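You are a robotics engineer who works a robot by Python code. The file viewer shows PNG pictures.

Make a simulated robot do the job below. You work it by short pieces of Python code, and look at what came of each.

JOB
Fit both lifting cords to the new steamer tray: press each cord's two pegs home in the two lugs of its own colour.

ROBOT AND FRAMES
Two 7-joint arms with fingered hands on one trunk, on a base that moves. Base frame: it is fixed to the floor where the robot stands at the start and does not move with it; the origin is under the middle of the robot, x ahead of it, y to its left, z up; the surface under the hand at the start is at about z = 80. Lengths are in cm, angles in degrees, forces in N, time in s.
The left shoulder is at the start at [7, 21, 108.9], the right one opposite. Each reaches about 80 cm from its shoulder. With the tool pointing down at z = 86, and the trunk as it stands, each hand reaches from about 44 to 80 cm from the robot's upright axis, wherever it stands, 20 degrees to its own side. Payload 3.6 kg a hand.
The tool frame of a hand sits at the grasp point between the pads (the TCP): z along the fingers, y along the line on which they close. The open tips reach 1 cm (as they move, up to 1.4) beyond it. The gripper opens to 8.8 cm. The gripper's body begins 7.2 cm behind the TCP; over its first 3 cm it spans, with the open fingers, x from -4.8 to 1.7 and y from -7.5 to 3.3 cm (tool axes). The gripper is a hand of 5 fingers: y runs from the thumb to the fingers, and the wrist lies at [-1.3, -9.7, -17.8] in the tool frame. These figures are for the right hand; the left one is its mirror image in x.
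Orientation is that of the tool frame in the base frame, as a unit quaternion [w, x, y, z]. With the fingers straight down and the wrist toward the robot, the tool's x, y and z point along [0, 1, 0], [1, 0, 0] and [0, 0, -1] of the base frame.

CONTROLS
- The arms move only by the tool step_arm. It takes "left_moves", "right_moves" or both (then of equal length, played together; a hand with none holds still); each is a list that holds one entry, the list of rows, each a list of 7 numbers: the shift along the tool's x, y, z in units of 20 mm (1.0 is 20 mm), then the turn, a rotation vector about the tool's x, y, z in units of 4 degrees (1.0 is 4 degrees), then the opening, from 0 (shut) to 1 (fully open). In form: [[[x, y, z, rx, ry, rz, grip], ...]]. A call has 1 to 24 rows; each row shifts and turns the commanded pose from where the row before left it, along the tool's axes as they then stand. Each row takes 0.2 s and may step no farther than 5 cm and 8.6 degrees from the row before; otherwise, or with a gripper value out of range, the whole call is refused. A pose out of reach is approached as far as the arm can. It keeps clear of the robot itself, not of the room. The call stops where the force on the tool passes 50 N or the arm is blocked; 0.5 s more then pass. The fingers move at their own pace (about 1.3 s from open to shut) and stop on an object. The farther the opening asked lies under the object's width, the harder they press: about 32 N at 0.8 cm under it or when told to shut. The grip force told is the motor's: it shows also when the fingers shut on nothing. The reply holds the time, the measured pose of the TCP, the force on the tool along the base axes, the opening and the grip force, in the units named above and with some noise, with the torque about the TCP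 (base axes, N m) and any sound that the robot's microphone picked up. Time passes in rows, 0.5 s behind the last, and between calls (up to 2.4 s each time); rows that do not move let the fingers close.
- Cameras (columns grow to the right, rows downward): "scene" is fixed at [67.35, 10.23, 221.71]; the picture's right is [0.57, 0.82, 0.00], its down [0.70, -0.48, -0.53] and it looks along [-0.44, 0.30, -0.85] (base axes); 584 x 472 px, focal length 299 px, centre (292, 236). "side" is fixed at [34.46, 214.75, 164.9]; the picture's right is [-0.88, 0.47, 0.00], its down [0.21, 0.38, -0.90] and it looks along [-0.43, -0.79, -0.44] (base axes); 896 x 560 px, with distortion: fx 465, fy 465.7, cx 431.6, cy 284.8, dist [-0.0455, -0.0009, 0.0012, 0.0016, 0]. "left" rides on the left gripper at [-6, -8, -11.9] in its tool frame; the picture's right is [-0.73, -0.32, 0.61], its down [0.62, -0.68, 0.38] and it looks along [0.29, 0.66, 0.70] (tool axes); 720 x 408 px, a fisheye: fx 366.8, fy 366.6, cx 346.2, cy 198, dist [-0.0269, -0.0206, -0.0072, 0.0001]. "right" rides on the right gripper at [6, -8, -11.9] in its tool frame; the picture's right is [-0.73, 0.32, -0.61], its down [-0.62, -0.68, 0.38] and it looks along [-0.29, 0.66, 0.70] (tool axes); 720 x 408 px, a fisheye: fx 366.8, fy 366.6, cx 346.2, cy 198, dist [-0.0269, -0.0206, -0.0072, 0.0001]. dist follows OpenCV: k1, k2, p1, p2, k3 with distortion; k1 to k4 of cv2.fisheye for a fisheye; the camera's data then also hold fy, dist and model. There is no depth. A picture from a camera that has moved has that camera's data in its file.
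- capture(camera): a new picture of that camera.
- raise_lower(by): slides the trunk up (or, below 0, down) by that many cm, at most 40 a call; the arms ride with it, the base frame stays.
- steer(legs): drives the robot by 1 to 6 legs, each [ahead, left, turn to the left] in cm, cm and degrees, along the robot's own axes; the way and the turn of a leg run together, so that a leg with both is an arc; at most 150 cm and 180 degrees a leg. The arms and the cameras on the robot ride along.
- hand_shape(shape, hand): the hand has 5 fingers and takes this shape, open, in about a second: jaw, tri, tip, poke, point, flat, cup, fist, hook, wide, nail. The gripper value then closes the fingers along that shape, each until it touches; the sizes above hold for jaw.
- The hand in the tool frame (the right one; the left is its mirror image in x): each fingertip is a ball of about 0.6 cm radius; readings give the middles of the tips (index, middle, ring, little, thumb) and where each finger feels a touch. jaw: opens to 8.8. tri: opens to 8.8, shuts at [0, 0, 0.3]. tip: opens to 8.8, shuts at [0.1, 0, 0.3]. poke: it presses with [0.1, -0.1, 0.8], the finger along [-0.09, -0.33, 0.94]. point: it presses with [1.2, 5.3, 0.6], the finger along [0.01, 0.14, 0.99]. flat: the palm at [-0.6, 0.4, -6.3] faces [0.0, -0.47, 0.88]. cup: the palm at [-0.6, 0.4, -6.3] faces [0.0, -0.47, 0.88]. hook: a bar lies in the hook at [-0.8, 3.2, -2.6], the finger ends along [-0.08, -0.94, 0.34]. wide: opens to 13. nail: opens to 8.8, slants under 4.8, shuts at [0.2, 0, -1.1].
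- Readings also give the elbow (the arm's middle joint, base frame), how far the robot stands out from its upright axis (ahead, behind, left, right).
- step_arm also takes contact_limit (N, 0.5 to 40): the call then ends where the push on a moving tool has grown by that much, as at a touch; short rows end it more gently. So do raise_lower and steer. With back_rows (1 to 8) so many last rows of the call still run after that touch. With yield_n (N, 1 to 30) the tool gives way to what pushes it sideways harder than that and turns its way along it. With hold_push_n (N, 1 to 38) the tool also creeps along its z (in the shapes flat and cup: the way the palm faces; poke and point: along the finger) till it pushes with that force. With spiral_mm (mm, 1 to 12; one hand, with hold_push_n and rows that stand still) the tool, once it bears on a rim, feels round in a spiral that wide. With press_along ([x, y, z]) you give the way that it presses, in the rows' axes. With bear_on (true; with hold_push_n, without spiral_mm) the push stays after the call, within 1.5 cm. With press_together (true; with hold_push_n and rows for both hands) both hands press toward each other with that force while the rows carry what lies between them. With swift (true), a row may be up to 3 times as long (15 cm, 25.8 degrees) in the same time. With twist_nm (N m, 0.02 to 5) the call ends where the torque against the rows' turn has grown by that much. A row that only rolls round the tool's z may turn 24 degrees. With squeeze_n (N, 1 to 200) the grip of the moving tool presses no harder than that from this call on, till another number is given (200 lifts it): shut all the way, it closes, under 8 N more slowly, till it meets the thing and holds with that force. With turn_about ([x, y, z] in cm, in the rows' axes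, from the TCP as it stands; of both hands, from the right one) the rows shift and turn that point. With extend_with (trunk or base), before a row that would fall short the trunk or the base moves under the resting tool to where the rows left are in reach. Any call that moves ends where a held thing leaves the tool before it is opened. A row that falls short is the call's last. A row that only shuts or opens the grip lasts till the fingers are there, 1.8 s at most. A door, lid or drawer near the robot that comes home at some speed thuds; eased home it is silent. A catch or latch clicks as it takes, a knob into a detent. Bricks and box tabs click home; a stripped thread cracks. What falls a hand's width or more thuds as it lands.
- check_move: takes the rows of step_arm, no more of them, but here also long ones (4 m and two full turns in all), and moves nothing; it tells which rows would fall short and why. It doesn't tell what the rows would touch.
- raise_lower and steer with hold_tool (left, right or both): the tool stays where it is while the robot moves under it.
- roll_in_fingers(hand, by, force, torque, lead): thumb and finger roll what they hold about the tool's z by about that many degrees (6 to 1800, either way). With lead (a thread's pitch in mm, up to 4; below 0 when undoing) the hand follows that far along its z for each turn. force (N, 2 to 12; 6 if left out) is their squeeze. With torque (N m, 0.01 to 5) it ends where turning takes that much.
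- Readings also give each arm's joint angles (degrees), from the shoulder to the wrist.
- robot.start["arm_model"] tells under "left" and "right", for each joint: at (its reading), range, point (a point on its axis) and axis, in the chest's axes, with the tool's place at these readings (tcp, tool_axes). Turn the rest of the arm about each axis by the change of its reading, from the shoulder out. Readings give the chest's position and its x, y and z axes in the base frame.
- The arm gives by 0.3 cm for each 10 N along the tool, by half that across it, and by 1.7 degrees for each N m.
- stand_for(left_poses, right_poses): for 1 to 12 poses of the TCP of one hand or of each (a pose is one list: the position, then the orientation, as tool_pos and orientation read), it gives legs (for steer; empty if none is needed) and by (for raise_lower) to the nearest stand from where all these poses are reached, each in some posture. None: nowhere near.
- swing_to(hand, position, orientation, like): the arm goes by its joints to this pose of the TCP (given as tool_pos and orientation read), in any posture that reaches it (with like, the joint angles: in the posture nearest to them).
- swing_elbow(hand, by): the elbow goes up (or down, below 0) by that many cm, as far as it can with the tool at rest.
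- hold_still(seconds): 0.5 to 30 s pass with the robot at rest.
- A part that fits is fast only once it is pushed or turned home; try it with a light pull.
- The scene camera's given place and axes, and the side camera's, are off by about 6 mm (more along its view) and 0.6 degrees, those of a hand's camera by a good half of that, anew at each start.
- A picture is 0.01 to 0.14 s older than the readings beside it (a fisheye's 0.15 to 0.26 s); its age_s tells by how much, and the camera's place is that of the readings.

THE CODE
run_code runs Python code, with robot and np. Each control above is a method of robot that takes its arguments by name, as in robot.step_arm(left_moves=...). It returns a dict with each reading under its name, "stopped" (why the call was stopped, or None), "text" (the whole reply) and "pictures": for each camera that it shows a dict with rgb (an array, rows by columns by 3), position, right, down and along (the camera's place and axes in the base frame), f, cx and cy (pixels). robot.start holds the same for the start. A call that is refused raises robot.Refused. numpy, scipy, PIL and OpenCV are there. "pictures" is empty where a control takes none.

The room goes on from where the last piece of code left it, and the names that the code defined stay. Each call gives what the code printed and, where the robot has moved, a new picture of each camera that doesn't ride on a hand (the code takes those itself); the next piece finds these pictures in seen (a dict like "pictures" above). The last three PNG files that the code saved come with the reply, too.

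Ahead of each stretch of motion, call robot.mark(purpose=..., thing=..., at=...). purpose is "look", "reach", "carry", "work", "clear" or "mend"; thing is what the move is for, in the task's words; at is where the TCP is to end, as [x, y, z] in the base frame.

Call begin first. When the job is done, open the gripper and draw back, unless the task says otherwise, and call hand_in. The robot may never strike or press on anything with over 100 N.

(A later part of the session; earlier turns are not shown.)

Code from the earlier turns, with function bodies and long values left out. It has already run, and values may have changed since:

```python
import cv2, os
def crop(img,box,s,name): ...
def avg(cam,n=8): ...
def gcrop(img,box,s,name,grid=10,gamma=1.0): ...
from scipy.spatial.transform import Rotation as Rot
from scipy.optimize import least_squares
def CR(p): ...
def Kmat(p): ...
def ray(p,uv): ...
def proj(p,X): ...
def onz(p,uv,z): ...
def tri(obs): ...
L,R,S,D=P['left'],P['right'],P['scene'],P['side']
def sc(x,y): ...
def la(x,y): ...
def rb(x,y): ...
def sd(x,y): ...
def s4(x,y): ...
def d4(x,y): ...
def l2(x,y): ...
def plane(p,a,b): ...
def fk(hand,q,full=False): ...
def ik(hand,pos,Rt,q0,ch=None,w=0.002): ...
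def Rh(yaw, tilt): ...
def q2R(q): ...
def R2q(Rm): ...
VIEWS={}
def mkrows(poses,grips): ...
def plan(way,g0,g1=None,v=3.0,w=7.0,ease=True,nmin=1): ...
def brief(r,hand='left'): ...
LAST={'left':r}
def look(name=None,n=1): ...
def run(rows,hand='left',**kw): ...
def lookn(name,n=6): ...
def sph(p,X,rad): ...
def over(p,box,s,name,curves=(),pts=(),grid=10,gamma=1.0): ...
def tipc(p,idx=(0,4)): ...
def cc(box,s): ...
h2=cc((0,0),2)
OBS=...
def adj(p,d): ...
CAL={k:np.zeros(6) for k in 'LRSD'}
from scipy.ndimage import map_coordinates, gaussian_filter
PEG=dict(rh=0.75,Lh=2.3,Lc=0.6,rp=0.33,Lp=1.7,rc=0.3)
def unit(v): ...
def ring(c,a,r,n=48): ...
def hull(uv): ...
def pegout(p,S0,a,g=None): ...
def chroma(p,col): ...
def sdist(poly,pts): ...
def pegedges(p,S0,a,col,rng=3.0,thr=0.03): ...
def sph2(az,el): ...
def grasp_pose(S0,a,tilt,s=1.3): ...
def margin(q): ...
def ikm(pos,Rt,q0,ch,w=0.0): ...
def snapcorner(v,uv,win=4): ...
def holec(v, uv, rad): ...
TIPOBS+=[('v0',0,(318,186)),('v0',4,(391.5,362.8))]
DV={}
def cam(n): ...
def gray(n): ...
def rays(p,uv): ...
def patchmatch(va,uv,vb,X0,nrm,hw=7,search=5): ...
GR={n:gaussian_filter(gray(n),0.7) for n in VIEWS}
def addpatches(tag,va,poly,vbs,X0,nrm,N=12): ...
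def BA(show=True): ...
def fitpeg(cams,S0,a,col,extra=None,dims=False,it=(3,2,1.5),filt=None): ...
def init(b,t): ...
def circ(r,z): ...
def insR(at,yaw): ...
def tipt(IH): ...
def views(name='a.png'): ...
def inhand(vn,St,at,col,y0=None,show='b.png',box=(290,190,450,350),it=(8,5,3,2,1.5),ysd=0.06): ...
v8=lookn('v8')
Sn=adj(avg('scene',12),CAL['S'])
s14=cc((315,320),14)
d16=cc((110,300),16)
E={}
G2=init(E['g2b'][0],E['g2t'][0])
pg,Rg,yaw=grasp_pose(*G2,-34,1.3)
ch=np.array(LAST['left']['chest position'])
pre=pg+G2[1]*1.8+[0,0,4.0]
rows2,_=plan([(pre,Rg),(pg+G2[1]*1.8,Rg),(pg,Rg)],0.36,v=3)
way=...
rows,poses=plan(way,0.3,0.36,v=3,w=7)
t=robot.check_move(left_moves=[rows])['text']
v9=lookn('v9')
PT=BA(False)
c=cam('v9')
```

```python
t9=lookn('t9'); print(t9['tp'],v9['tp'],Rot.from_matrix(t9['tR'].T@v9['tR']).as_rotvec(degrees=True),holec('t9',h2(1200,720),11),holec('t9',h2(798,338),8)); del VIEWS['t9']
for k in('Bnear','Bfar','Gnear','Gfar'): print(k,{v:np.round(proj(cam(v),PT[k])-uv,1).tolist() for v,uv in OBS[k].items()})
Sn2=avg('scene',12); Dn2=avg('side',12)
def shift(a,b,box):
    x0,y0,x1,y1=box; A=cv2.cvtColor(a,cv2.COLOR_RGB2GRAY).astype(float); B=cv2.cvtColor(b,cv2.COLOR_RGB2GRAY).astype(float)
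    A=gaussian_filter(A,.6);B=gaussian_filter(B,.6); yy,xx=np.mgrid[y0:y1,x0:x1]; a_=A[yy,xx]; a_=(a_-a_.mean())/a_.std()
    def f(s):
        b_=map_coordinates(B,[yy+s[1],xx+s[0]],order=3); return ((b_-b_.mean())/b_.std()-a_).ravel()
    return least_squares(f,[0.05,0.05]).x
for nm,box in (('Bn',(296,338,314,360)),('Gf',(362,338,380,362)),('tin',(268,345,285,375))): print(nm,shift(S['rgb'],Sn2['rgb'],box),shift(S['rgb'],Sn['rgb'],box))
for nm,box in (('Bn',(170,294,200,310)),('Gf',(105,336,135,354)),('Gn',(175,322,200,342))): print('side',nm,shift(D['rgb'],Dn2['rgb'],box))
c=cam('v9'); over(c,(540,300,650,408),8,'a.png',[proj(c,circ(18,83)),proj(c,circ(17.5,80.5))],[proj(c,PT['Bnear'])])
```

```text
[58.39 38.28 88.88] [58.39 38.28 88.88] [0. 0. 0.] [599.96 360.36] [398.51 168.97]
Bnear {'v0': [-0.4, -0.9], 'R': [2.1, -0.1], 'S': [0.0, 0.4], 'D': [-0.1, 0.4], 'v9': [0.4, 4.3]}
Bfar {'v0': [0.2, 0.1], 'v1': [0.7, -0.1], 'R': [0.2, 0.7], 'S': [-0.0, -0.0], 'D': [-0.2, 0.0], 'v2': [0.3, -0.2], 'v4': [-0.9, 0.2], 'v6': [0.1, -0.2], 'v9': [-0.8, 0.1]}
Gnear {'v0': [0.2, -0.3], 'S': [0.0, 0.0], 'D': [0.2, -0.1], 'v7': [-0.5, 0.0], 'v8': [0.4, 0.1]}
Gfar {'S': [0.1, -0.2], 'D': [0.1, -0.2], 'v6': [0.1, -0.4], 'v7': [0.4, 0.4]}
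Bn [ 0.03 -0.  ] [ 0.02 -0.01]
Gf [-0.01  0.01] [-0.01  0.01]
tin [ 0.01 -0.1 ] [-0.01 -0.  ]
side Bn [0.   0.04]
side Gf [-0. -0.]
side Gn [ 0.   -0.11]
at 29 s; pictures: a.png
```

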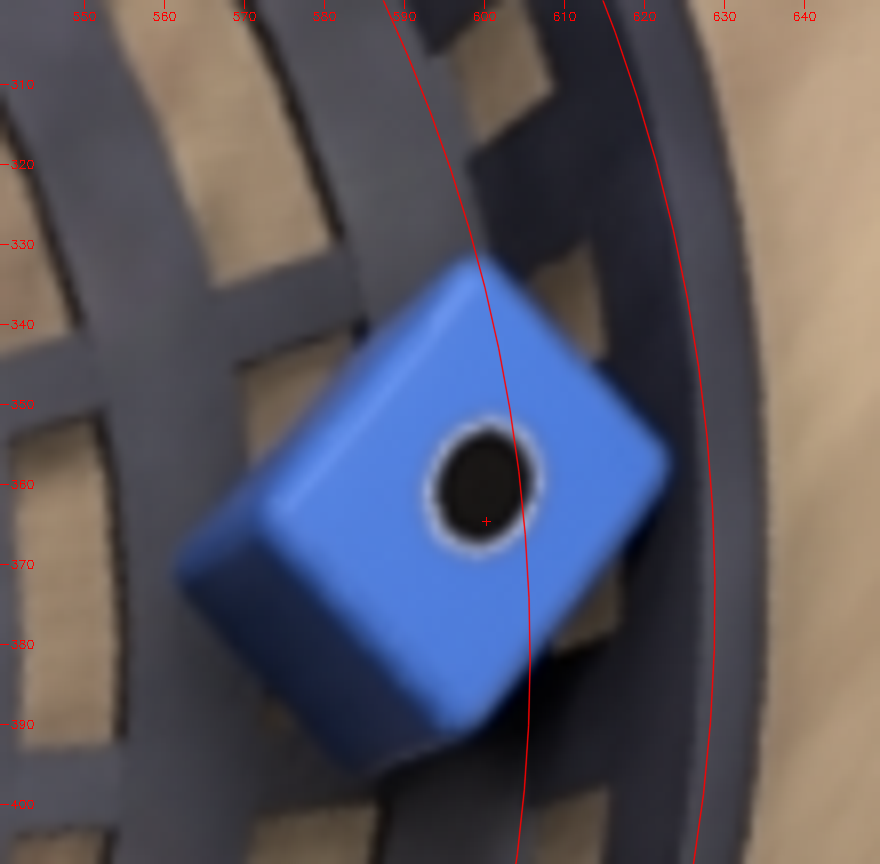

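```python
INT=np.zeros(5)
def adji(p,k):
    q=dict(p); q['f']=p['f']*(1+k[0]); q['fy']=p['fy']*(1+k[0]+k[4]); q['cx']=p['cx']+k[1]; q['cy']=p['cy']+k[2]; q['dist']=np.array(p['dist'])+[k[3],0,0,0]; return q
def cam(n):
    if n in('R','S','D'): return adj(VIEWS[n],CAL[n])
    return adji(adj(VIEWS[n],CAL['L']+DV.get(n,0)),INT)
LUG=('Bnear','Bfar','Gnear','Gfar')
def BA(show=False,vsd=(.02,.04),isd=(1e-5,1e-3,1e-3,1e-5,1e-5),commit=True):
    global INT
    names=list(OBS); X0=[tri([(cam(v),uv) for v,uv in OBS[k].items()])[0] for k in names]
    vs=[n for n in VIEWS if n not in('R','S','D') and any(n in o for o in OBS.values())]
    nv=len(vs); o0=29; off=o0+6*nv; isd=np.array(isd)
    idx={n:[i for i,k in enumerate(names) if n in OBS[k]] for n in vs+['R','S','D']}
    uvs={n:np.array([OBS[names[i]][n] for i in idx[n]],float) for n in idx}
    sg={n:np.array([0.35 if names[i][0]=='_' or names[i] in LUG else 0.8 for i in idx[n]])[:,None]*(1.5 if n=='R' else 1) for n in idx}
    def f(x):
        c={k:x[6*i:6*i+6] for i,k in enumerate('LRSD')}; X=x[off:].reshape(-1,3); dv=x[o0:off].reshape(-1,6); k_=x[24:29]*isd
        cs={n:adj(VIEWS[n],c[n]) for n in 'RSD'}; cs.update({n:adji(adj(VIEWS[n],c['L']+dv[i]),k_) for i,n in enumerate(vs)})
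        out=[c['L']/.35,c['R']/.35,c['S']/.6,c['D']/.6,x[24:29],(dv/np.repeat(vsd,3)).ravel()]
        for n in idx:
            e=(np.atleast_2d(proj(cs[n],X[idx[n]]))-uvs[n])/sg[n]; out.append((e/(1+(e/2.5)**2)**.25).ravel())
        for v,i,uv in TIPOBS:
            p=adji(adj(VIEWS[v],c['L']),k_); out.append((proj(p,p['tp']+p['tR']@p['tips'][i])-uv)/1.5)
        Lg=np.array([X[names.index(k)] for k in LUG]); out.append((Lg[:,2]-Lg[:,2].mean())/0.02)
        out.append((Lg[0]+Lg[3]-Lg[1]-Lg[2])[:2]/0.02); out.append([(np.linalg.norm(Lg[0]-Lg[3])-np.linalg.norm(Lg[1]-Lg[2]))/0.02])
        return np.concatenate(out)
    s=least_squares(f,np.r_[np.concatenate([CAL[k] for k in 'LRSD']),np.zeros(5+6*nv),np.ravel(X0)],max_nfev=15)
    sdv=np.sqrt(np.diag(np.linalg.inv(s.jac.T@s.jac)))
    print('chi2',(s.fun**2).sum().round(1),'dof',len(s.fun)-len(s.x),'L',s.x[:6],'sd',sdv[:6],'int',(s.x[24:29]*isd).round(4).tolist())
    P_={k:s.x[off+3*i:off+3+3*i] for i,k in enumerate(names)}
    print('  ',{n:s.x[o0+6*i:o0+6+6*i].round(2).tolist() for i,n in enumerate(vs)}); print('  ',{k:P_[k].round(2).tolist() for k in LUG},'floor',np.mean([P_[k][2] for k in P_ if k.startswith('_fl')]).round(2))
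    if commit:
        for i,k in enumerate('LRSD'): CAL[k]=s.x[6*i:6*i+6]
        for i,n in enumerate(vs): DV[n]=s.x[o0+6*i:o0+6+6*i]
        INT=s.x[24:29]*isd
    return P_
BA(commit=False)
BA(isd=(.01,4,4,.01,.003),commit=False)
BA(vsd=(.1,.2),commit=False)
_=BA(vsd=(.1,.05),commit=False)
```

```text
chi2 292.6 dof 185 L [ 0.25  0.05 -0.71 -0.19  0.31  0.15] sd [0.03 0.03 0.05 0.07 0.08 0.08] int [0.0, -0.0, -0.0, -0.0, 0.0]
   {'v0': [0.0, -0.02, -0.01, 0.07, -0.02, 0.02], 'v1': [-0.03, -0.0, 0.08, -0.02, -0.06, -0.01], 'v2': [0.0, -0.02, -0.01, 0.02, 0.0, -0.02], 'v4': [0.01, -0.02, -0.03, 0.04, 0.01, 0.02], 'v6': [-0.0, -0.04, -0.0, 0.05, 0.01, -0.05], 'v7': [-0.0, 0.01, 0.01, -0.03, 0.0, 0.01], 'v8': [0.02, 0.01, -0.01, -0.01, 0.02, 0.0], 'v9': [0.02, 0.06, -0.04, -0.11, 0.05, 0.03]}
   {'Bnear': [46.58, 29.9, 83.01], 'Bfar': [66.08, 30.84, 83.0], 'Gnear': [45.41, 54.34, 83.01], 'Gfar': [64.91, 55.28, 83.03]} floor 80.49
chi2 275.9 dof 185 L [ 0.16  0.04 -0.92  0.06  0.15  0.07] sd [0.04 0.04 0.08 0.2  0.22 0.09] int [0.0092, -2.1945, -1.2468, -0.0015, -0.0006]
   {'v0': [0.0, -0.02, -0.02, 0.08, -0.01, 0.01], 'v1': [-0.04, 0.01, 0.07, -0.02, -0.07, 0.01], 'v2': [0.0, -0.01, -0.0, 0.0, -0.0, -0.01], 'v4': [0.0, -0.02, -0.02, 0.04, 0.01, 0.02], 'v6': [-0.0, -0.04, 0.0, 0.04, -0.0, -0.06], 'v7': [-0.01, 0.0, 0.01, -0.01, -0.0, 0.0], 'v8': [0.01, -0.0, -0.0, 0.0, 0.02, -0.0], 'v9': [0.02, 0.07, -0.04, -0.11, 0.06, 0.03]}
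   {'Bnear': [46.59, 29.9, 83.04], 'Bfar': [66.07, 30.84, 83.04], 'Gnear': [45.41, 54.28, 83.04], 'Gfar': [64.9, 55.22, 83.06]} floor 80.5
chi2 117.3 dof 185 L [ 0.21  0.1  -0.6  -0.13  0.48  0.29] sd [0.05 0.06 0.09 0.15 0.15 0.15] int [0.0, -0.0, 0.0, -0.0, -0.0]
   {'v0': [-0.0, -0.02, 0.03, 0.09, -0.05, -0.04], 'v1': [-0.01, -0.01, 0.29, 0.03, 0.02, -0.02], 'v2': [0.04, -0.02, 0.03, 0.02, 0.01, 0.03], 'v4': [0.05, -0.04, -0.1, 0.04, -0.01, -0.02], 'v6': [0.04, -0.14, 0.04, 0.01, 0.02, -0.18], 'v7': [-0.01, -0.02, 0.06, -0.0, 0.07, 0.03], 'v8': [0.07, -0.02, -0.03, 0.02, 0.11, -0.01], 'v9': [-0.11, 0.15, -0.38, -0.11, 0.04, 0.3]}
   {'Bnear': [46.6, 29.93, 82.88], 'Bfar': [66.15, 30.82, 82.87], 'Gnear': [45.47, 54.41, 82.87], 'Gfar': [65.03, 55.3, 82.88]} floor 80.14
chi2 125.8 dof 185 L [ 0.18  0.1  -0.62 -0.12  0.56  0.2 ] sd [0.04 0.05 0.09 0.12 0.12 0.12] int [0.0, -0.0, 0.0, -0.0, -0.0]
   {'v0': [-0.05, -0.07, 0.03, 0.02, -0.02, -0.0], 'v1': [-0.01, -0.02, 0.29, -0.0, 0.0, -0.01], 'v2': [0.04, -0.02, 0.03, 0.0, 0.0, 0.01], 'v4': [0.05, -0.06, -0.11, 0.0, -0.0, -0.0], 'v6': [0.03, -0.17, 0.02, -0.01, 0.0, -0.03], 'v7': [0.0, -0.01, 0.06, -0.0, 0.01, 0.0], 'v8': [0.08, -0.02, -0.03, 0.0, 0.01, -0.0], 'v9': [-0.09, 0.25, -0.36, -0.01, 0.01, 0.03]}
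   {'Bnear': [46.58, 29.9, 82.93], 'Bfar': [66.13, 30.81, 82.91], 'Gnear': [45.45, 54.37, 82.92], 'Gfar': [65.0, 55.27, 82.93]} floor 80.18
at 29 s; pictures: none, as the robot has not moved
```

```python
FL={k:OBS.pop(k) for k in list(OBS) if k.startswith('_fl')}
OBS['pbase']['v9']=h2(933,194); OBS['pbot']['v9']=h2(1251,415); OBS['box']['v9']=h2(416,128); OBS['p2c']['v9']=h2(850,118); OBS['p2d']['v9']=h2(683,46); OBS['pin']['v9']=h2(1045,139)
OBS['box']['v6']=h2(613,148)
FL0=dict(FL); OBS['_fl']=FL['_floor4']
P_=BA(commit=False); P_=BA(vsd=(.08,.08),commit=True); PT=P_
for k in OBS:
    if k[0]!='_': print(k,PT[k],{v:np.round(proj(cam(v),PT[k])-uv,1).tolist() for v,uv in OBS[k].items()})
```

```text
chi2 241.1 dof 165 L [ 0.27  0.02 -0.75 -0.27  0.3   0.12] sd [0.04 0.04 0.06 0.08 0.09 0.08] int [0.0, -0.0, -0.0, 0.0, 0.0]
   {'v0': [0.0, -0.02, -0.01, 0.09, -0.02, -0.0], 'v1': [-0.02, 0.0, 0.06, -0.04, -0.05, -0.03], 'v2': [0.01, -0.02, -0.01, 0.01, 0.01, -0.02], 'v4': [0.01, -0.02, -0.03, 0.04, 0.02, 0.0], 'v6': [0.0, -0.02, 0.0, 0.05, 0.01, -0.03], 'v7': [-0.0, 0.01, 0.01, -0.03, 0.0, 0.01], 'v8': [0.01, 0.01, -0.01, -0.01, 0.02, 0.0], 'v9': [0.01, 0.05, -0.02, -0.09, 0.03, 0.05]}
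   {'Bnear': [46.58, 29.87, 83.01], 'Bfar': [66.06, 30.84, 83.01], 'Gnear': [45.37, 54.32, 83.02], 'Gfar': [64.86, 55.28, 83.04]} floor 80.36
chi2 134.6 dof 165 L [ 0.17  0.07 -0.65 -0.2   0.58  0.17] sd [0.05 0.05 0.08 0.12 0.13 0.12] int [0.0, -0.0, -0.0, -0.0, 0.0]
   {'v0': [-0.05, -0.07, 0.02, 0.04, -0.05, -0.02], 'v1': [-0.02, -0.02, 0.23, -0.01, -0.01, -0.05], 'v2': [0.05, -0.04, 0.01, 0.0, 0.0, -0.01], 'v4': [0.06, -0.06, -0.1, 0.02, 0.02, -0.06], 'v6': [0.02, -0.09, 0.0, 0.04, 0.01, -0.04], 'v7': [0.0, 0.01, 0.06, -0.02, 0.03, 0.01], 'v8': [0.08, -0.01, -0.03, 0.0, 0.03, -0.0], 'v9': [-0.06, 0.19, -0.24, -0.05, 0.01, 0.18]}
   {'Bnear': [46.63, 29.87, 82.9], 'Bfar': [66.12, 30.81, 82.89], 'Gnear': [45.44, 54.38, 82.89], 'Gfar': [64.95, 55.32, 82.91]} floor 80.16
Bnear [46.63 29.87 82.9 ] {'v0': [-0.3, -0.2], 'R': [0.4, 0.1], 'S': [0.0, 0.3], 'D': [-0.1, 0.4], 'v9': [0.2, 0.6]}
Bfar [66.12 30.81 82.89] {'v0': [0.2, 0.2], 'v1': [0.1, 0.1], 'R': [-0.1, 0.3], 'S': [-0.0, 0.0], 'D': [-0.2, 0.0], 'v2': [0.2, -0.1], 'v4': [-0.1, 0.1], 'v6': [-0.1, -0.0], 'v9': [-0.3, -1.1]}
Bf_c1 [67.41 29.5  82.9 ] {'v0': [-0.3, -0.0], 'v1': [0.1, -0.0], 'R': [-0.2, 0.5]}
Bf_c2 [64.8  29.42 82.81] {'v0': [-0.2, -0.1], 'v1': [0.0, 0.1], 'R': [0.2, 0.2]}
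Bf_c3 [67.34 32.14 82.83] {'v0': [-0.6, 0.1], 'v1': [0.4, 0.0]}
Gnear [45.44 54.38 82.89] {'v0': [-0.1, -0.0], 'S': [0.1, 0.1], 'D': [0.1, -0.0], 'v7': [-0.2, -0.1], 'v8': [0.1, -0.0]}
Gfar [64.95 55.32 82.91] {'S': [0.1, -0.3], 'D': [0.2, -0.2], 'v6': [0.2, -0.0], 'v7': [0.3, 0.1]}
gob [68.02 23.28 81.87] {'v0': [-0.3, -0.7], 'v1': [-0.7, -0.2], 'R': [-0.0, -0.7], 'S': [-0.5, -0.1], 'v2': [-0.6, -0.3], 'v4': [0.9, 0.6]}
got [67.59 18.82 80.38] {'v0': [-0.0, 0.1], 'v1': [-0.3, -0.1], 'v2': [0.0, 0.1], 'v4': [0.1, -0.0]}
gib [64.13 29.99 82.68] {'v0': [-0.1, -0.3], 'v1': [-0.2, 0.1], 'R': [0.0, 0.7]}
git [61.41 26.71 80.75] {'v0': [0.2, -0.1], 'v1': [-0.1, 0.1], 'R': [0.4, -0.1]}
b1b [63.59 34.55 81.46] {'v0': [0.1, 0.1], 'v1': [0.1, -0.0], 'R': [0.1, -0.6]}
b2b [67.23 36.45 81.32] {'v0': [0.2, 0.1], 'v1': [0.0, 0.2], 'R': [0.5, -0.7]}
b2t [68.64 32.14 81.7 ] {'v1': [-0.1, -0.3], 'R': [-0.9, 0.8]}
pbase [71.67 18.46 80.23] {'v0': [-0.2, -0.1], 'v1': [-0.0, -0.3], 'D': [-0.4, -0.0], 'v2': [-0.2, 0.1], 'v4': [-0.0, -0.2], 'v9': [0.7, 0.7]}
pbot [52.58 17.45 80.31] {'v0': [-0.3, 0.3], 'v1': [1.0, -1.7], 'R': [-0.5, -1.2], 'S': [-0.3, -0.5], 'D': [0.5, -1.0], 'v9': [-0.4, 1.3]}
p3 [ 93.71  60.25 106.21] {'v0': [-0.2, -0.3], 'v1': [0.2, 0.2]}
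box [92.06 38.85 87.02] {'v0': [-0.1, 0.5], 'v1': [0.4, 0.7], 'v2': [0.3, -0.0], 'v4': [0.1, 0.5], 'v9': [-0.9, -4.4], 'v6': [-0.1, -0.5]}
p2c [80.81 16.52 80.05] {'v1': [0.6, 0.6], 'v2': [-0.7, 0.0], 'v4': [0.1, -0.9], 'v9': [0.2, 0.7]}
p2d [100.41  17.3   79.74] {'v1': [-0.3, -0.0], 'v2': [-0.1, -0.0], 'v4': [0.1, 0.3], 'v9': [0.2, -0.2]}
pin [70.63 10.37 80.74] {'v1': [-0.4, -0.3], 'v2': [-0.1, 0.5], 'v4': [-0.1, -1.0], 'v9': [1.0, 2.0]}
at 29 s; pictures: none, as the robot has not moved
```

```python
r=robot.hold_still(seconds=0.5); LAST['left']=r
v10=lookn('v10'); print(v10['tp'],v9['tp'],holec('v10',h2(1200,735),14),holec('v10',h2(798,338),9))
c=cam('v10'); over(c,(0,0,720,408),2,'c.png',pts=[proj(c,PT[k]) for k in('Bnear','Bfar','box','pbase','pbot','p2c','p2d','pin')],grid=20)
```

```text
[58.39 38.19 88.84] [58.39 38.28 88.88] [599.07 372.23] [395.36 172.15]
at 29 s; pictures: scene, side, c.png
```

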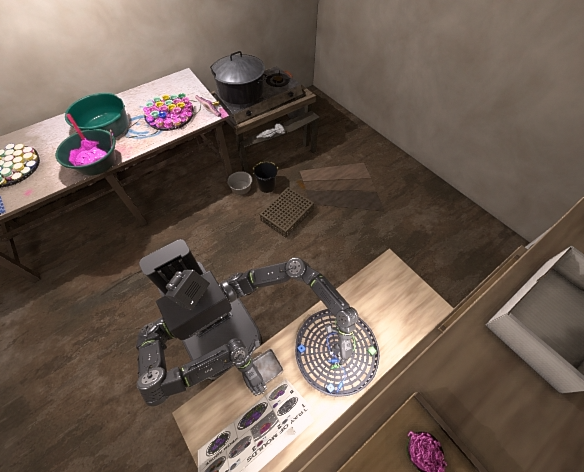

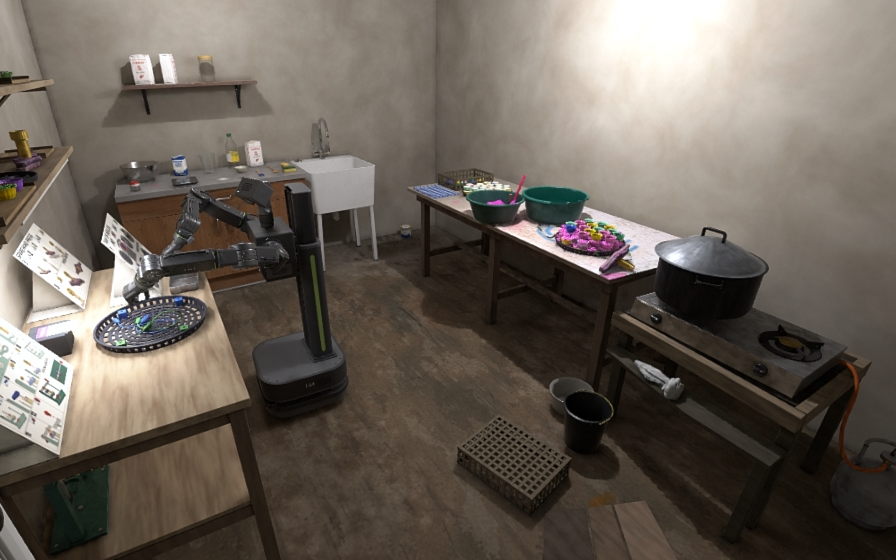

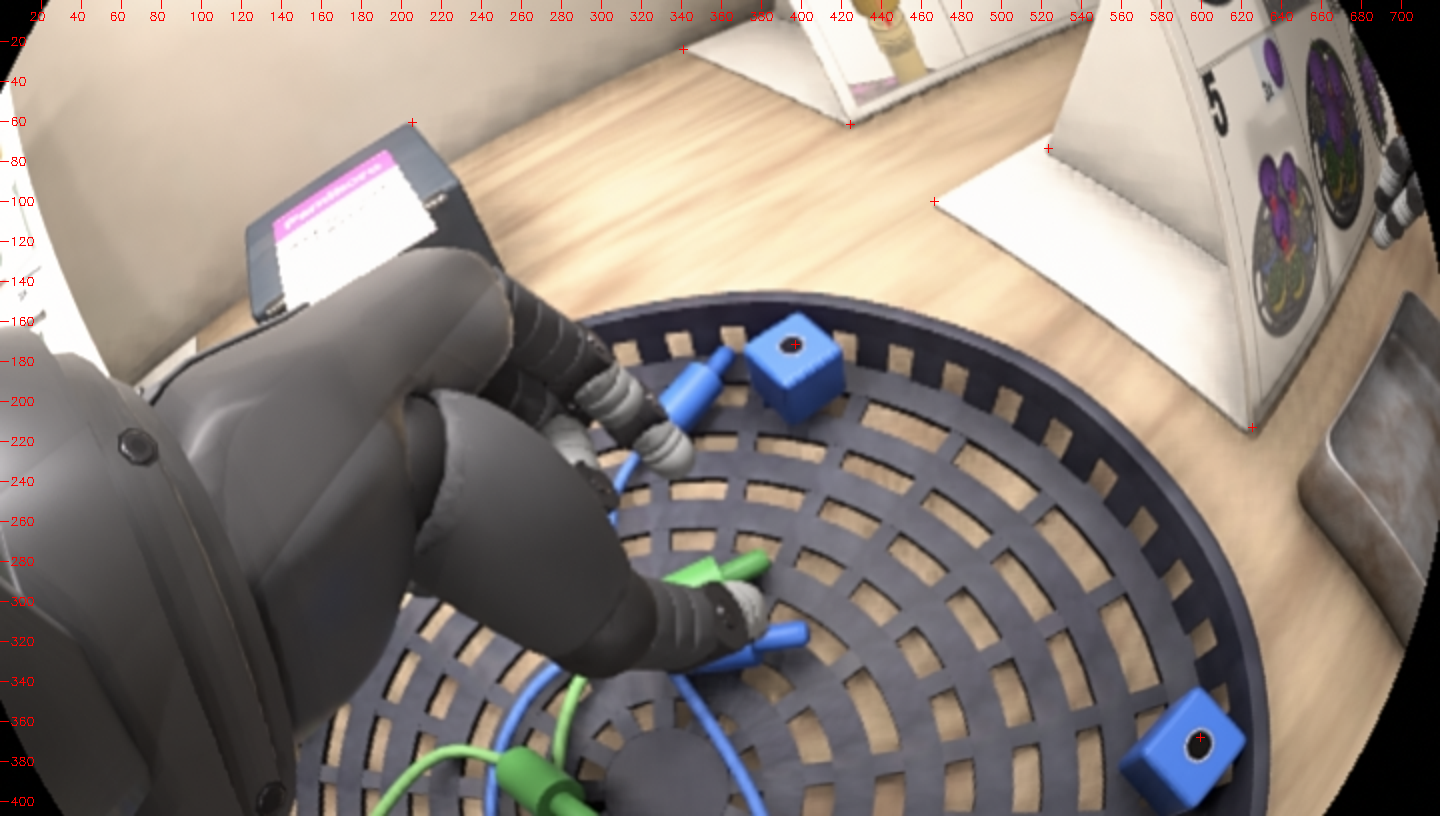

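```python
VSD={'v1':(.3,.8),'v2':(.3,.8),'v6':(.3,.8),'v7':(.3,.8),'v9':(.3,.8),'v4':(.05,.1),'v3':(.05,.1)}
def BA(commit=True,show=False):
    names=list(OBS); X0=[tri([(cam(v),uv) for v,uv in OBS[k].items()])[0] for k in names]
    vs=[n for n in VIEWS if n not in('R','S','D') and any(n in o for o in OBS.values())]
    nv=len(vs); o0=24; off=o0+6*nv; vsd=np.array([np.repeat(VSD.get(n,(.02,.04)),3) for n in vs])
    idx={n:[i for i,k in enumerate(names) if n in OBS[k]] for n in vs+['R','S','D']}
    uvs={n:np.array([OBS[names[i]][n] for i in idx[n]],float) for n in idx}
    sg={n:np.array([0.35 if names[i][0]=='_' or names[i] in LUG else 0.9 for i in idx[n]])[:,None]*(1.5 if n=='R' or VSD.get(n,(0,))[0]>.2 else 1) for n in idx}
    def f(x):
        c={k:x[6*i:6*i+6] for i,k in enumerate('LRSD')}; X=x[off:].reshape(-1,3); dv=x[o0:off].reshape(-1,6)
        cs={n:adj(VIEWS[n],c[n]) for n in 'RSD'}; cs.update({n:adj(VIEWS[n],c['L']+dv[i]) for i,n in enumerate(vs)})
        out=[c['L']/.35,c['R']/.35,c['S']/.6,c['D']/.6,(dv/vsd).ravel()]
        for n in idx:
            e=(np.atleast_2d(proj(cs[n],X[idx[n]]))-uvs[n])/sg[n]; out.append((e/(1+(e/2.5)**2)**.25).ravel())
        for v,i,uv in TIPOBS:
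            p=adj(VIEWS[v],c['L']); out.append((proj(p,p['tp']+p['tR']@p['tips'][i])-uv)/1.5)
        Lg=np.array([X[names.index(k)] for k in LUG]); out.append((Lg[:,2]-Lg[:,2].mean())/0.02)
        out.append((Lg[0]+Lg[3]-Lg[1]-Lg[2])[:2]/0.02); out.append([(np.linalg.norm(Lg[0]-Lg[3])-np.linalg.norm(Lg[1]-Lg[2]))/0.02])
        return np.concatenate(out)
    s=least_squares(f,np.r_[np.concatenate([CAL[k] for k in 'LRSD']),np.zeros(6*nv),np.ravel(X0)],max_nfev=15)
    sdv=np.sqrt(np.diag(np.linalg.inv(s.jac.T@s.jac)))
    print('chi2',(s.fun**2).sum().round(1),'dof',len(s.fun)-len(s.x),'L',s.x[:6],'sd',sdv[:6])
    P_={k:s.x[off+3*i:off+3+3*i] for i,k in enumerate(names)}
    print('  ',{n:s.x[o0+6*i:o0+6+6*i].round(2).tolist() for i,n in enumerate(vs)}); print('  ',{k:P_[k].round(2).tolist() for k in LUG},'sd',sdv[off:off+3])
    if commit:
        for i,k in enumerate('LRSD'): CAL[k]=s.x[6*i:6*i+6]
        for i,n in enumerate(vs): DV[n]=s.x[o0+6*i:o0+6+6*i]
    if show:
        for k in OBS:
            if k[0]!='_': print(k,P_[k],{v:np.round(proj(cam(v),P_[k])-uv,1).tolist() for v,uv in OBS[k].items()})
    return P_
INT=np.zeros(5)
OBS['Bnear']['v10']=holec('v10',(599,372.2),11.5); OBS['Bfar']['v10']=holec('v10',(395.4,172.1),8)
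for k,uv in dict(pbase=(932,203),pbot=(1251,434),box=(410,122),p2c=(852,126),p2d=(683,47),pin=(1047,151)).items(): OBS[k]['v10']=h2(*uv)
OBS['Gfar']['v8']=h2(679,274)
OBS['Bfar']['v3']=holec('v3',(274,354),11)
GR['v10']=gaussian_filter(gray('v10'),0.7); GR['v8']=gaussian_filter(gray('v8'),0.7); GR['v3']=gaussian_filter(gray('v3'),0.7)
addpatches('p1c','v10',[(615,25),(665,25),(670,110),(635,160)],['v3','R','v1'],PT['_p12'],(-26,-1.2,17.3),8)
PT=BA(show=True)
```

```text
p1c 8 8
chi2 68.6 dof 215 L [ 0.33  0.16 -0.51  0.04  0.14  0.45] sd [0.04 0.04 0.07 0.09 0.1  0.12]
   {'v0': [-0.01, -0.0, 0.01, 0.01, -0.04, -0.0], 'v1': [-0.05, 0.02, 0.25, -0.02, 0.03, -0.02], 'v2': [-0.02, -0.01, 0.03, -0.07, -0.02, 0.11], 'v3': [0.01, -0.0, 0.06, 0.04, -0.01, 0.02], 'v4': [-0.06, -0.02, -0.07, 0.01, -0.06, 0.03], 'v6': [0.11, -0.02, 0.09, 0.27, -0.13, -0.3], 'v7': [-0.07, -0.03, 0.19, 0.06, 0.17, 0.24], 'v8': [0.02, 0.01, -0.01, -0.02, 0.03, -0.0], 'v9': [0.04, -0.07, -0.64, -0.41, -0.57, 1.24], 'v10': [0.02, -0.01, -0.0, 0.01, 0.04, -0.0]}
   {'Bnear': [46.61, 30.13, 82.84], 'Bfar': [66.23, 30.91, 82.83], 'Gnear': [45.64, 54.55, 82.84], 'Gfar': [65.26, 55.33, 82.84]} sd [0.05 0.05 0.06]
Bnear [46.61 30.13 82.84] {'v0': [-0.6, 0.1], 'R': [-0.2, 0.0], 'S': [0.0, 0.0], 'D': [0.2, 0.2], 'v9': [0.3, 0.1], 'v10': [-0.1, -0.1]}
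Bfar [66.23 30.91 82.83] {'v0': [0.1, -0.0], 'v1': [0.2, -0.0], 'R': [-0.1, 0.2], 'S': [0.0, 0.0], 'D': [-0.2, 0.0], 'v2': [0.2, -0.0], 'v4': [-0.3, -0.0], 'v6': [0.0, 0.0], 'v9': [-0.1, -0.2], 'v10': [0.2, -0.0], 'v3': [0.2, -0.1]}
Bf_c1 [67.54 29.6  82.77] {'v0': [-0.3, -0.0], 'v1': [0.2, -0.0], 'R': [-0.2, 0.4]}
Bf_c2 [64.91 29.54 82.68] {'v0': [-0.2, -0.1], 'v1': [0.1, 0.2], 'R': [0.2, 0.2]}
Bf_c3 [67.47 32.23 82.71] {'v0': [-0.5, 0.1], 'v1': [0.7, 0.1]}
Gnear [45.64 54.55 82.84] {'v0': [-0.1, -0.4], 'S': [0.0, 0.0], 'D': [0.0, -0.1], 'v7': [-0.1, 0.0], 'v8': [0.4, -0.0]}
Gfar [65.26 55.33 82.84] {'S': [0.0, -0.1], 'D': [-0.1, -0.1], 'v6': [0.0, -0.1], 'v7': [0.1, -0.0], 'v8': [0.0, 0.2]}
gob [68.2  23.4  81.66] {'v0': [-0.6, -0.5], 'v1': [-1.0, -0.1], 'R': [0.0, -1.0], 'S': [-0.2, 0.1], 'v2': [-1.0, -0.5], 'v4': [0.8, 0.5]}
got [67.74 18.93 80.15] {'v0': [-0.3, 0.1], 'v1': [-0.3, -0.1], 'v2': [0.0, -0.0], 'v4': [0.1, 0.0]}
gib [64.26 30.11 82.55] {'v0': [-0.2, -0.2], 'v1': [-0.2, 0.2], 'R': [0.1, 0.7]}
git [61.53 26.85 80.57] {'v0': [0.0, -0.1], 'v1': [-0.0, 0.4], 'R': [0.5, -0.2]}
b1b [63.72 34.68 81.36] {'v0': [0.1, 0.1], 'v1': [0.2, 0.1], 'R': [0.2, -0.5]}
b2b [67.36 36.57 81.25] {'v0': [0.2, 0.1], 'v1': [0.1, 0.3], 'R': [0.5, -0.7]}
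b2t [68.85 32.26 81.57] {'v1': [-0.2, -0.5], 'R': [-0.7, 0.6]}
pbase [71.8  18.58 80.06] {'v0': [-0.5, -0.1], 'v1': [-0.0, -0.3], 'D': [-0.4, 0.3], 'v2': [-0.2, 0.0], 'v4': [0.1, 0.1], 'v9': [-0.1, 0.3], 'v10': [0.4, 0.0]}
pbot [52.61 17.61 79.89] {'v0': [0.1, 1.1], 'v1': [1.4, -0.4], 'R': [-0.4, -0.8], 'S': [-0.3, -0.3], 'D': [0.8, -0.5], 'v9': [-0.9, 0.2], 'v10': [-0.2, -0.6]}
p3 [ 93.66  60.09 106.48] {'v0': [-0.1, -0.1], 'v1': [0.2, 0.3]}
box [92.04 38.85 87.26] {'v0': [-0.4, 0.3], 'v1': [0.1, 0.3], 'v2': [0.0, -0.2], 'v4': [0.1, 0.3], 'v9': [-0.2, -0.9], 'v6': [-0.5, 0.3], 'v10': [0.4, -0.1]}
p2c [80.6  16.75 80.16] {'v1': [0.8, 0.9], 'v2': [-0.4, 0.6], 'v4': [0.2, -0.3], 'v9': [0.3, 0.4], 'v10': [-0.5, -0.4]}
p2d [100.02  17.5   80.09] {'v1': [-0.4, -0.3], 'v2': [-0.2, -0.4], 'v4': [-0.1, -0.3], 'v9': [0.1, -0.1], 'v10': [0.4, 0.9]}
pin [70.74 10.49 80.48] {'v1': [-0.4, -0.1], 'v2': [-0.0, 0.7], 'v4': [0.1, -0.4], 'v9': [-0.2, 0.7], 'v10': [0.1, 0.0]}
at 29 s; pictures: none, as the robot has not moved
```

```python
Sn=adj(S,CAL['S']); Dn=adj(D,CAL['D']); c=cam('v10')
def pointfit(obs,S0,a,cams=(),col='g',zs=None):
    # obs: (camera, s along axis from the shoulder, uv, sigma)
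    def extra(S,b):
        o=[(proj(p,S+b*s)-uv)/sg*0.5 for p,s,uv,sg in obs]
        if zs: o.append([((S-b*1.2)[2]-zs[0])/zs[1]*0.5])
        return np.concatenate(o)
    return fitpeg(list(cams),S0,a,col,extra=extra,it=(7,4,2))[:2]
sb=-(PEG['Lh']+PEG['Lc']); stp=PEG['Lp']
G2=pointfit([(Sn,stp,s14(222,680),.3),(Dn,stp,d16(474,275),.3),(Sn,sb,s14(348,612),.3),(Dn,sb,d16(430,368),.3),(c,stp,h2(768,557),1)],*G2,[c],'g',zs=(81.2,.2))
B1=pointfit([(Sn,stp,s14(182,581),.3),(Dn,stp,d16(622,238),.3),(Sn,sb,s14(332,574),.3),(Dn,sb,d16(497,360),.3),(c,stp,h2(808,631),1)],*init(E['b1b'][0],E['b1t'][0]),[c],'b',zs=(81.3,.3))
over(c,(310,260,430,350),10,'a.png',pegout(c,*G2)+pegout(c,*B1))
pg,Rg,yaw=grasp_pose(*G2,-34,1.3); print(pg,yaw)
for nm,(S_,a_) in dict(g2=G2,b1=B1).items():
    print(nm,[ (Rh(yaw,0).T@(S_+a_*s-G2[0])).round(2).tolist() for s in(stp,0,-1.3,-2.4)])
```

```text
fit S [60.73 37.7  81.21] a [-0.15 -0.99 -0.04] med res 0.26 70 
fit S [58.14 37.97 81.4 ] a [-0.47 -0.87  0.15] med res 0.43 72 
[60.97 39.13 81.57] -8.40526601714857
g2 [[-1.68, 0.0, 0.06], [0.0, 0.0, 0.0], [1.3, 0.0, -0.05], [2.4, 0.0, -0.09]]
b1 [[-1.68, -3.17, -0.43], [-0.11, -2.6, -0.19], [1.1, -2.17, 0.01], [2.12, -1.8, 0.17]]
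at 29 s; pictures: a.png
```

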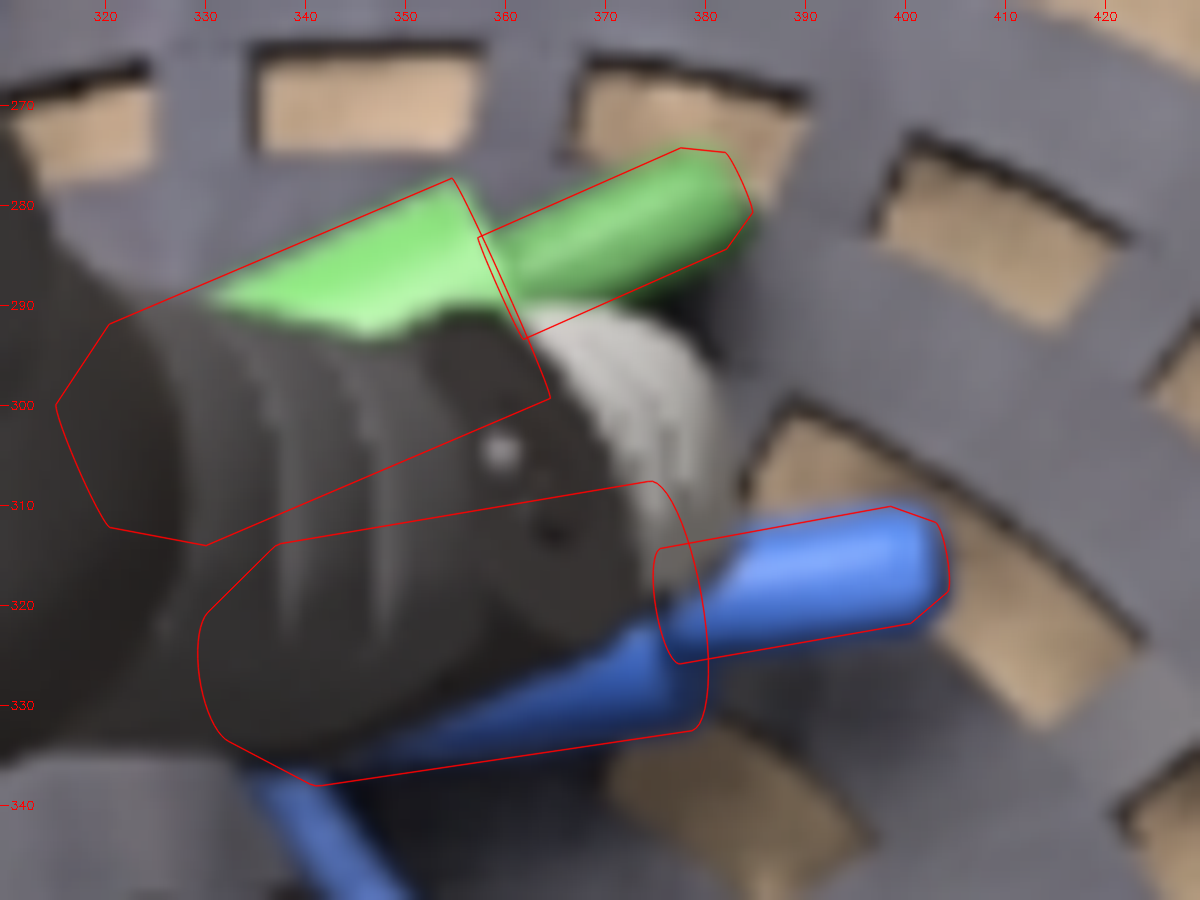

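```python
def still(g,n=2): return [[0,0,0,0,0,0,float(g)]]*n
PIN=np.array([0.0,-0.03,0.28])
pg,Rg,yaw=grasp_pose(*G2,-34,1.15); Hf=Rh(yaw,0); U=Hf[:,0]; V=Hf[:,1]; Z=np.array([0,0,1.])
at_=lambda u,v,h: pg+U*(u-1.15)+V*v+Z*h
G=lambda w:w/8.8
rowsA,_=plan([(v10['tp'],v10['tR']),(at_(-1.7,0.1,3.6),Rg),(at_(-1.7,0.1,1.9),Rg)],0.36,G(2.0),v=2)
poses=[(at_(*x),Rg) for x in [(-1.7,0.1,1.9),(-1.7,0.1,0.9),(-1.7,0.1,0),(-1.5,0.05,0),(-1.25,0,0),(-1.0,0,0),(-0.3,0,0),(0.45,0,0),(1.15,0,0)]]
rowsB=mkrows(poses,[G(w) for w in(2,2,3.1,4.3,5.4,5.2,4.7,4.2)])+still(G(4.0),1)
t=robot.check_move(left_moves=[rowsA+rowsB])['text']; print(t)
assert t.startswith('every')
r=run(rowsA); r=run(rowsB,contact_limit=5)
v11=lookn('v11'); print(pg,v11['tp'])
c=cam('v11'); over(c,(270,180,470,370),5,'b.png',tipc(c)+pegout(c,*G2),gamma=.7); over(c,(0,0,720,408),2,'c.png',grid=20)
```

```text
every row is in reach
left fingertips at the last pose, as now bent (base frame): [[63.1, 38.3, 81.3], [61.1, 41.6, 84.4], [61.0, 43.2, 84.3], [61.1, 44.3, 84.2], [58.8, 38.9, 81.4]]
{'stopped': None, 'clock': 31.0, 'tool_pos': [60.69, 35.87, 83.49], 'orientation': [0.19, 0.724, 0.624, -0.223], 'ft_force': [0.1, -0.2, 1.0], 'ft_torque': [0.01, 0.01, 0.02], 'gripper_width': 1.91, 'finger_force': 0.1, 'fingertips': [[-0.04, 1.48, 0.27], [0.66, -0.31, -3.99], [2.13, -0.6, -4.57], [3.11, -0.71, -5.22], [-0.02, -1.52, 0.22]], 'joint angles': [-52.9, 124.0, 43.3, 65.0, 154.5, -54.9, -11.7], 'elbow': [23.31, 45.06, 98.69], "left joints allow a turn about the tool's z of": [20.0, -80.0]}
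  >> left joints allow a turn about the tool's z of: [20.0, -80.0]
{'stopped': None, 'clock': 34.0, 'tool_pos': [60.93, 38.63, 81.52], 'orientation': [0.19, 0.724, 0.624, -0.224], 'ft_force': [0.5, -0.3, -0.2], 'ft_torque': [-0.01, -0.03, -0.03], 'gripper_width': 4.03, 'finger_force': 0.0, 'fingertips': [[0.0, 2.61, 0.33], [0.7, -0.31, -3.95], [2.13, -0.6, -4.57], [2.95, -0.72, -5.23], [0.01, -2.75, 0.23]], 'joint angles': [-58.4, 124.0, 45.6, 58.1, 156.8, -58.0, -17.3], 'elbow': [24.15, 45.04, 97.15], "left joints allow a turn about the tool's z of": [10.0, -80.0]}
  >> left joints allow a turn about the tool's z of: [10.0, -80.0]
[60.95 38.99 81.48] [61.06 38.78 81.51]
at 34 s; pictures: scene, side, b.png, c.png
```

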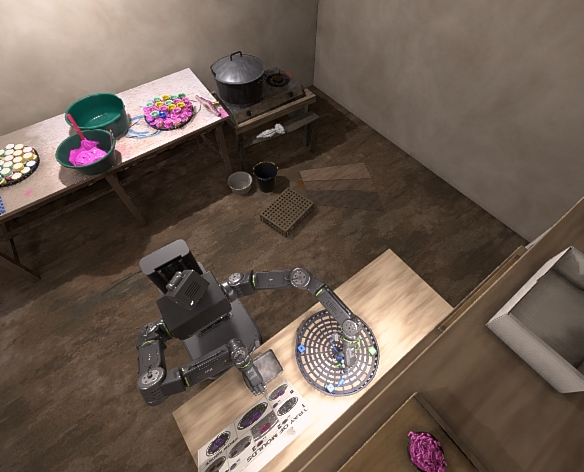

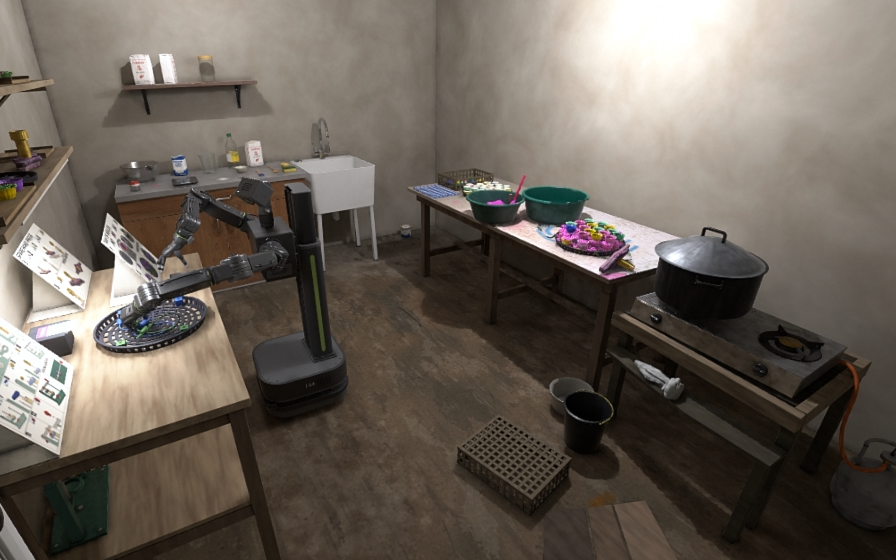

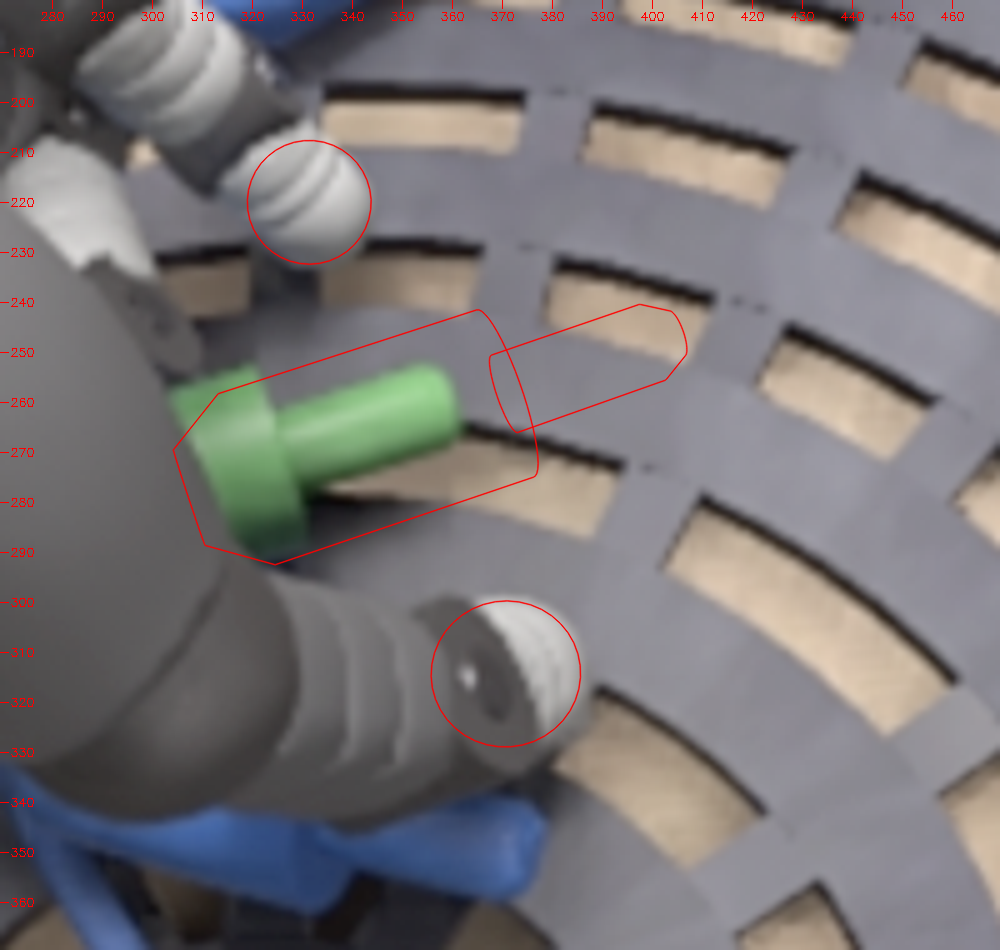

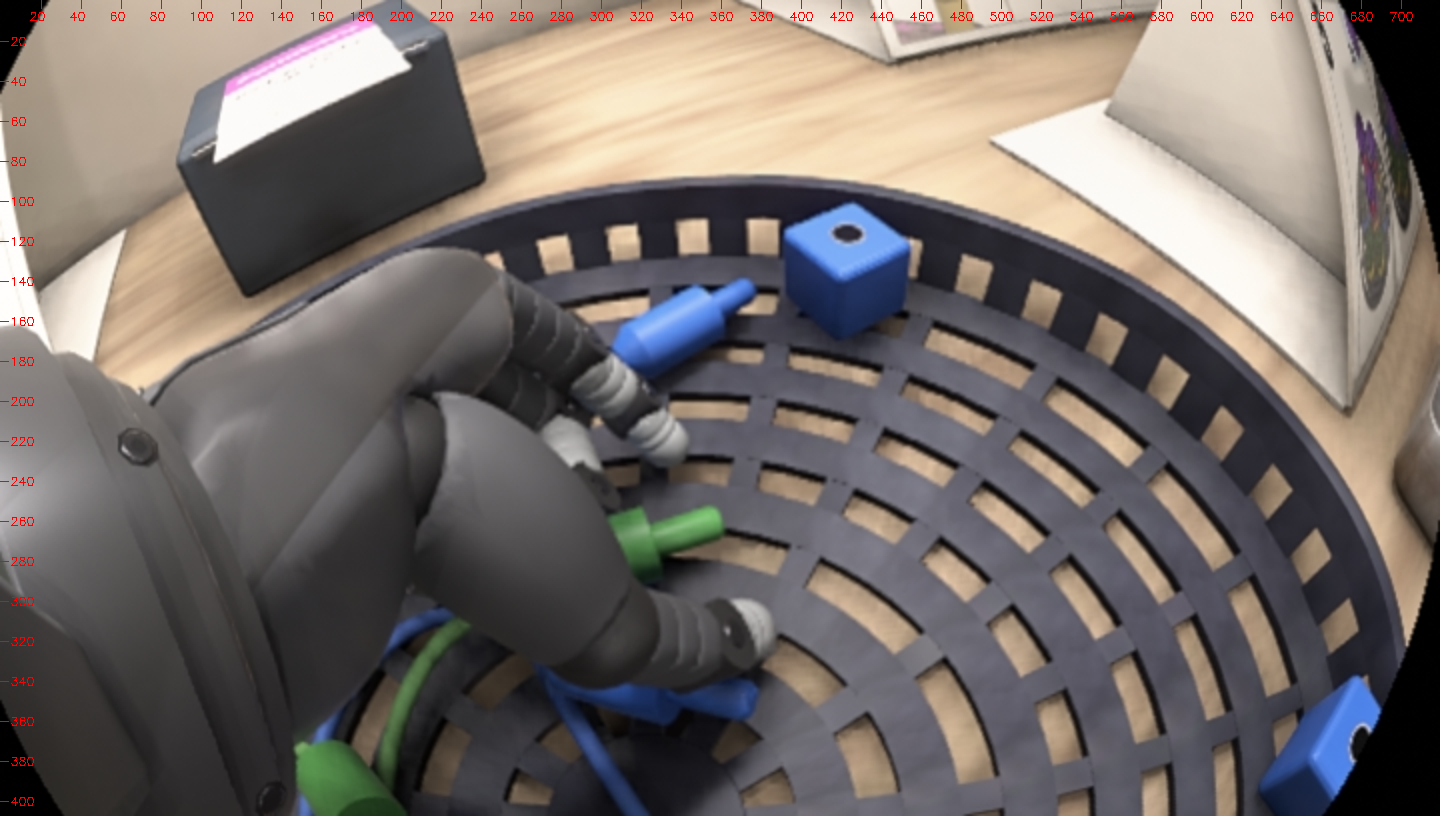

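```python
c=cam('v11'); f5=cc((270,180),5)
OBS['Bfar']['v11']=holec('v11',h2(847,233),10); print(OBS['Bfar']['v11'],proj(c,PT['Bfar']))
G2n=pointfit([(c,stp,f5(457,392),1.5),(c,0,f5(283,455),1.5)],G2[0]+U*2,G2[1],[c],'g',zs=(81.2,.15))
tp_=onz(c,f5(542,845),81.5); sh_=onz(c,f5(330,845),81.3)
B1n=pointfit([(c,stp,f5(542,845),1.5)],sh_,unit(tp_-sh_),[c],'b',zs=(81.25,.15))
over(c,(250,200,420,380),6,'b.png',pegout(c,*G2n)+pegout(c,*B1n),gamma=.7)
for nm,(S_,a_) in dict(g2=G2n,b1=B1n).items():
    print(nm,[ (Hf.T@(S_+a_*s-G2n[0])).round(2).tolist() for s in(stp,0,-1.3,-2.4)])
Sn,Dn=views()
```

```text
[423.55 116.42] [422.66 116.43]
fit S [60.95 39.76 81.68] a [-0.14 -0.99 -0.09] med res 0.24 90 
fit S [57.77 40.96 81.3 ] a [-0.5  -0.87 -0.02] med res 0.56 62 
g2 [[-1.68, 0.01, 0.15], [0.0, 0.0, 0.0], [1.3, -0.01, -0.11], [2.39, -0.02, -0.21]]
b1 [[-0.85, -3.94, 0.42], [0.72, -3.32, 0.38], [1.93, -2.85, 0.36], [2.96, -2.45, 0.34]]
at 34 s; pictures: b.png, a.png
```

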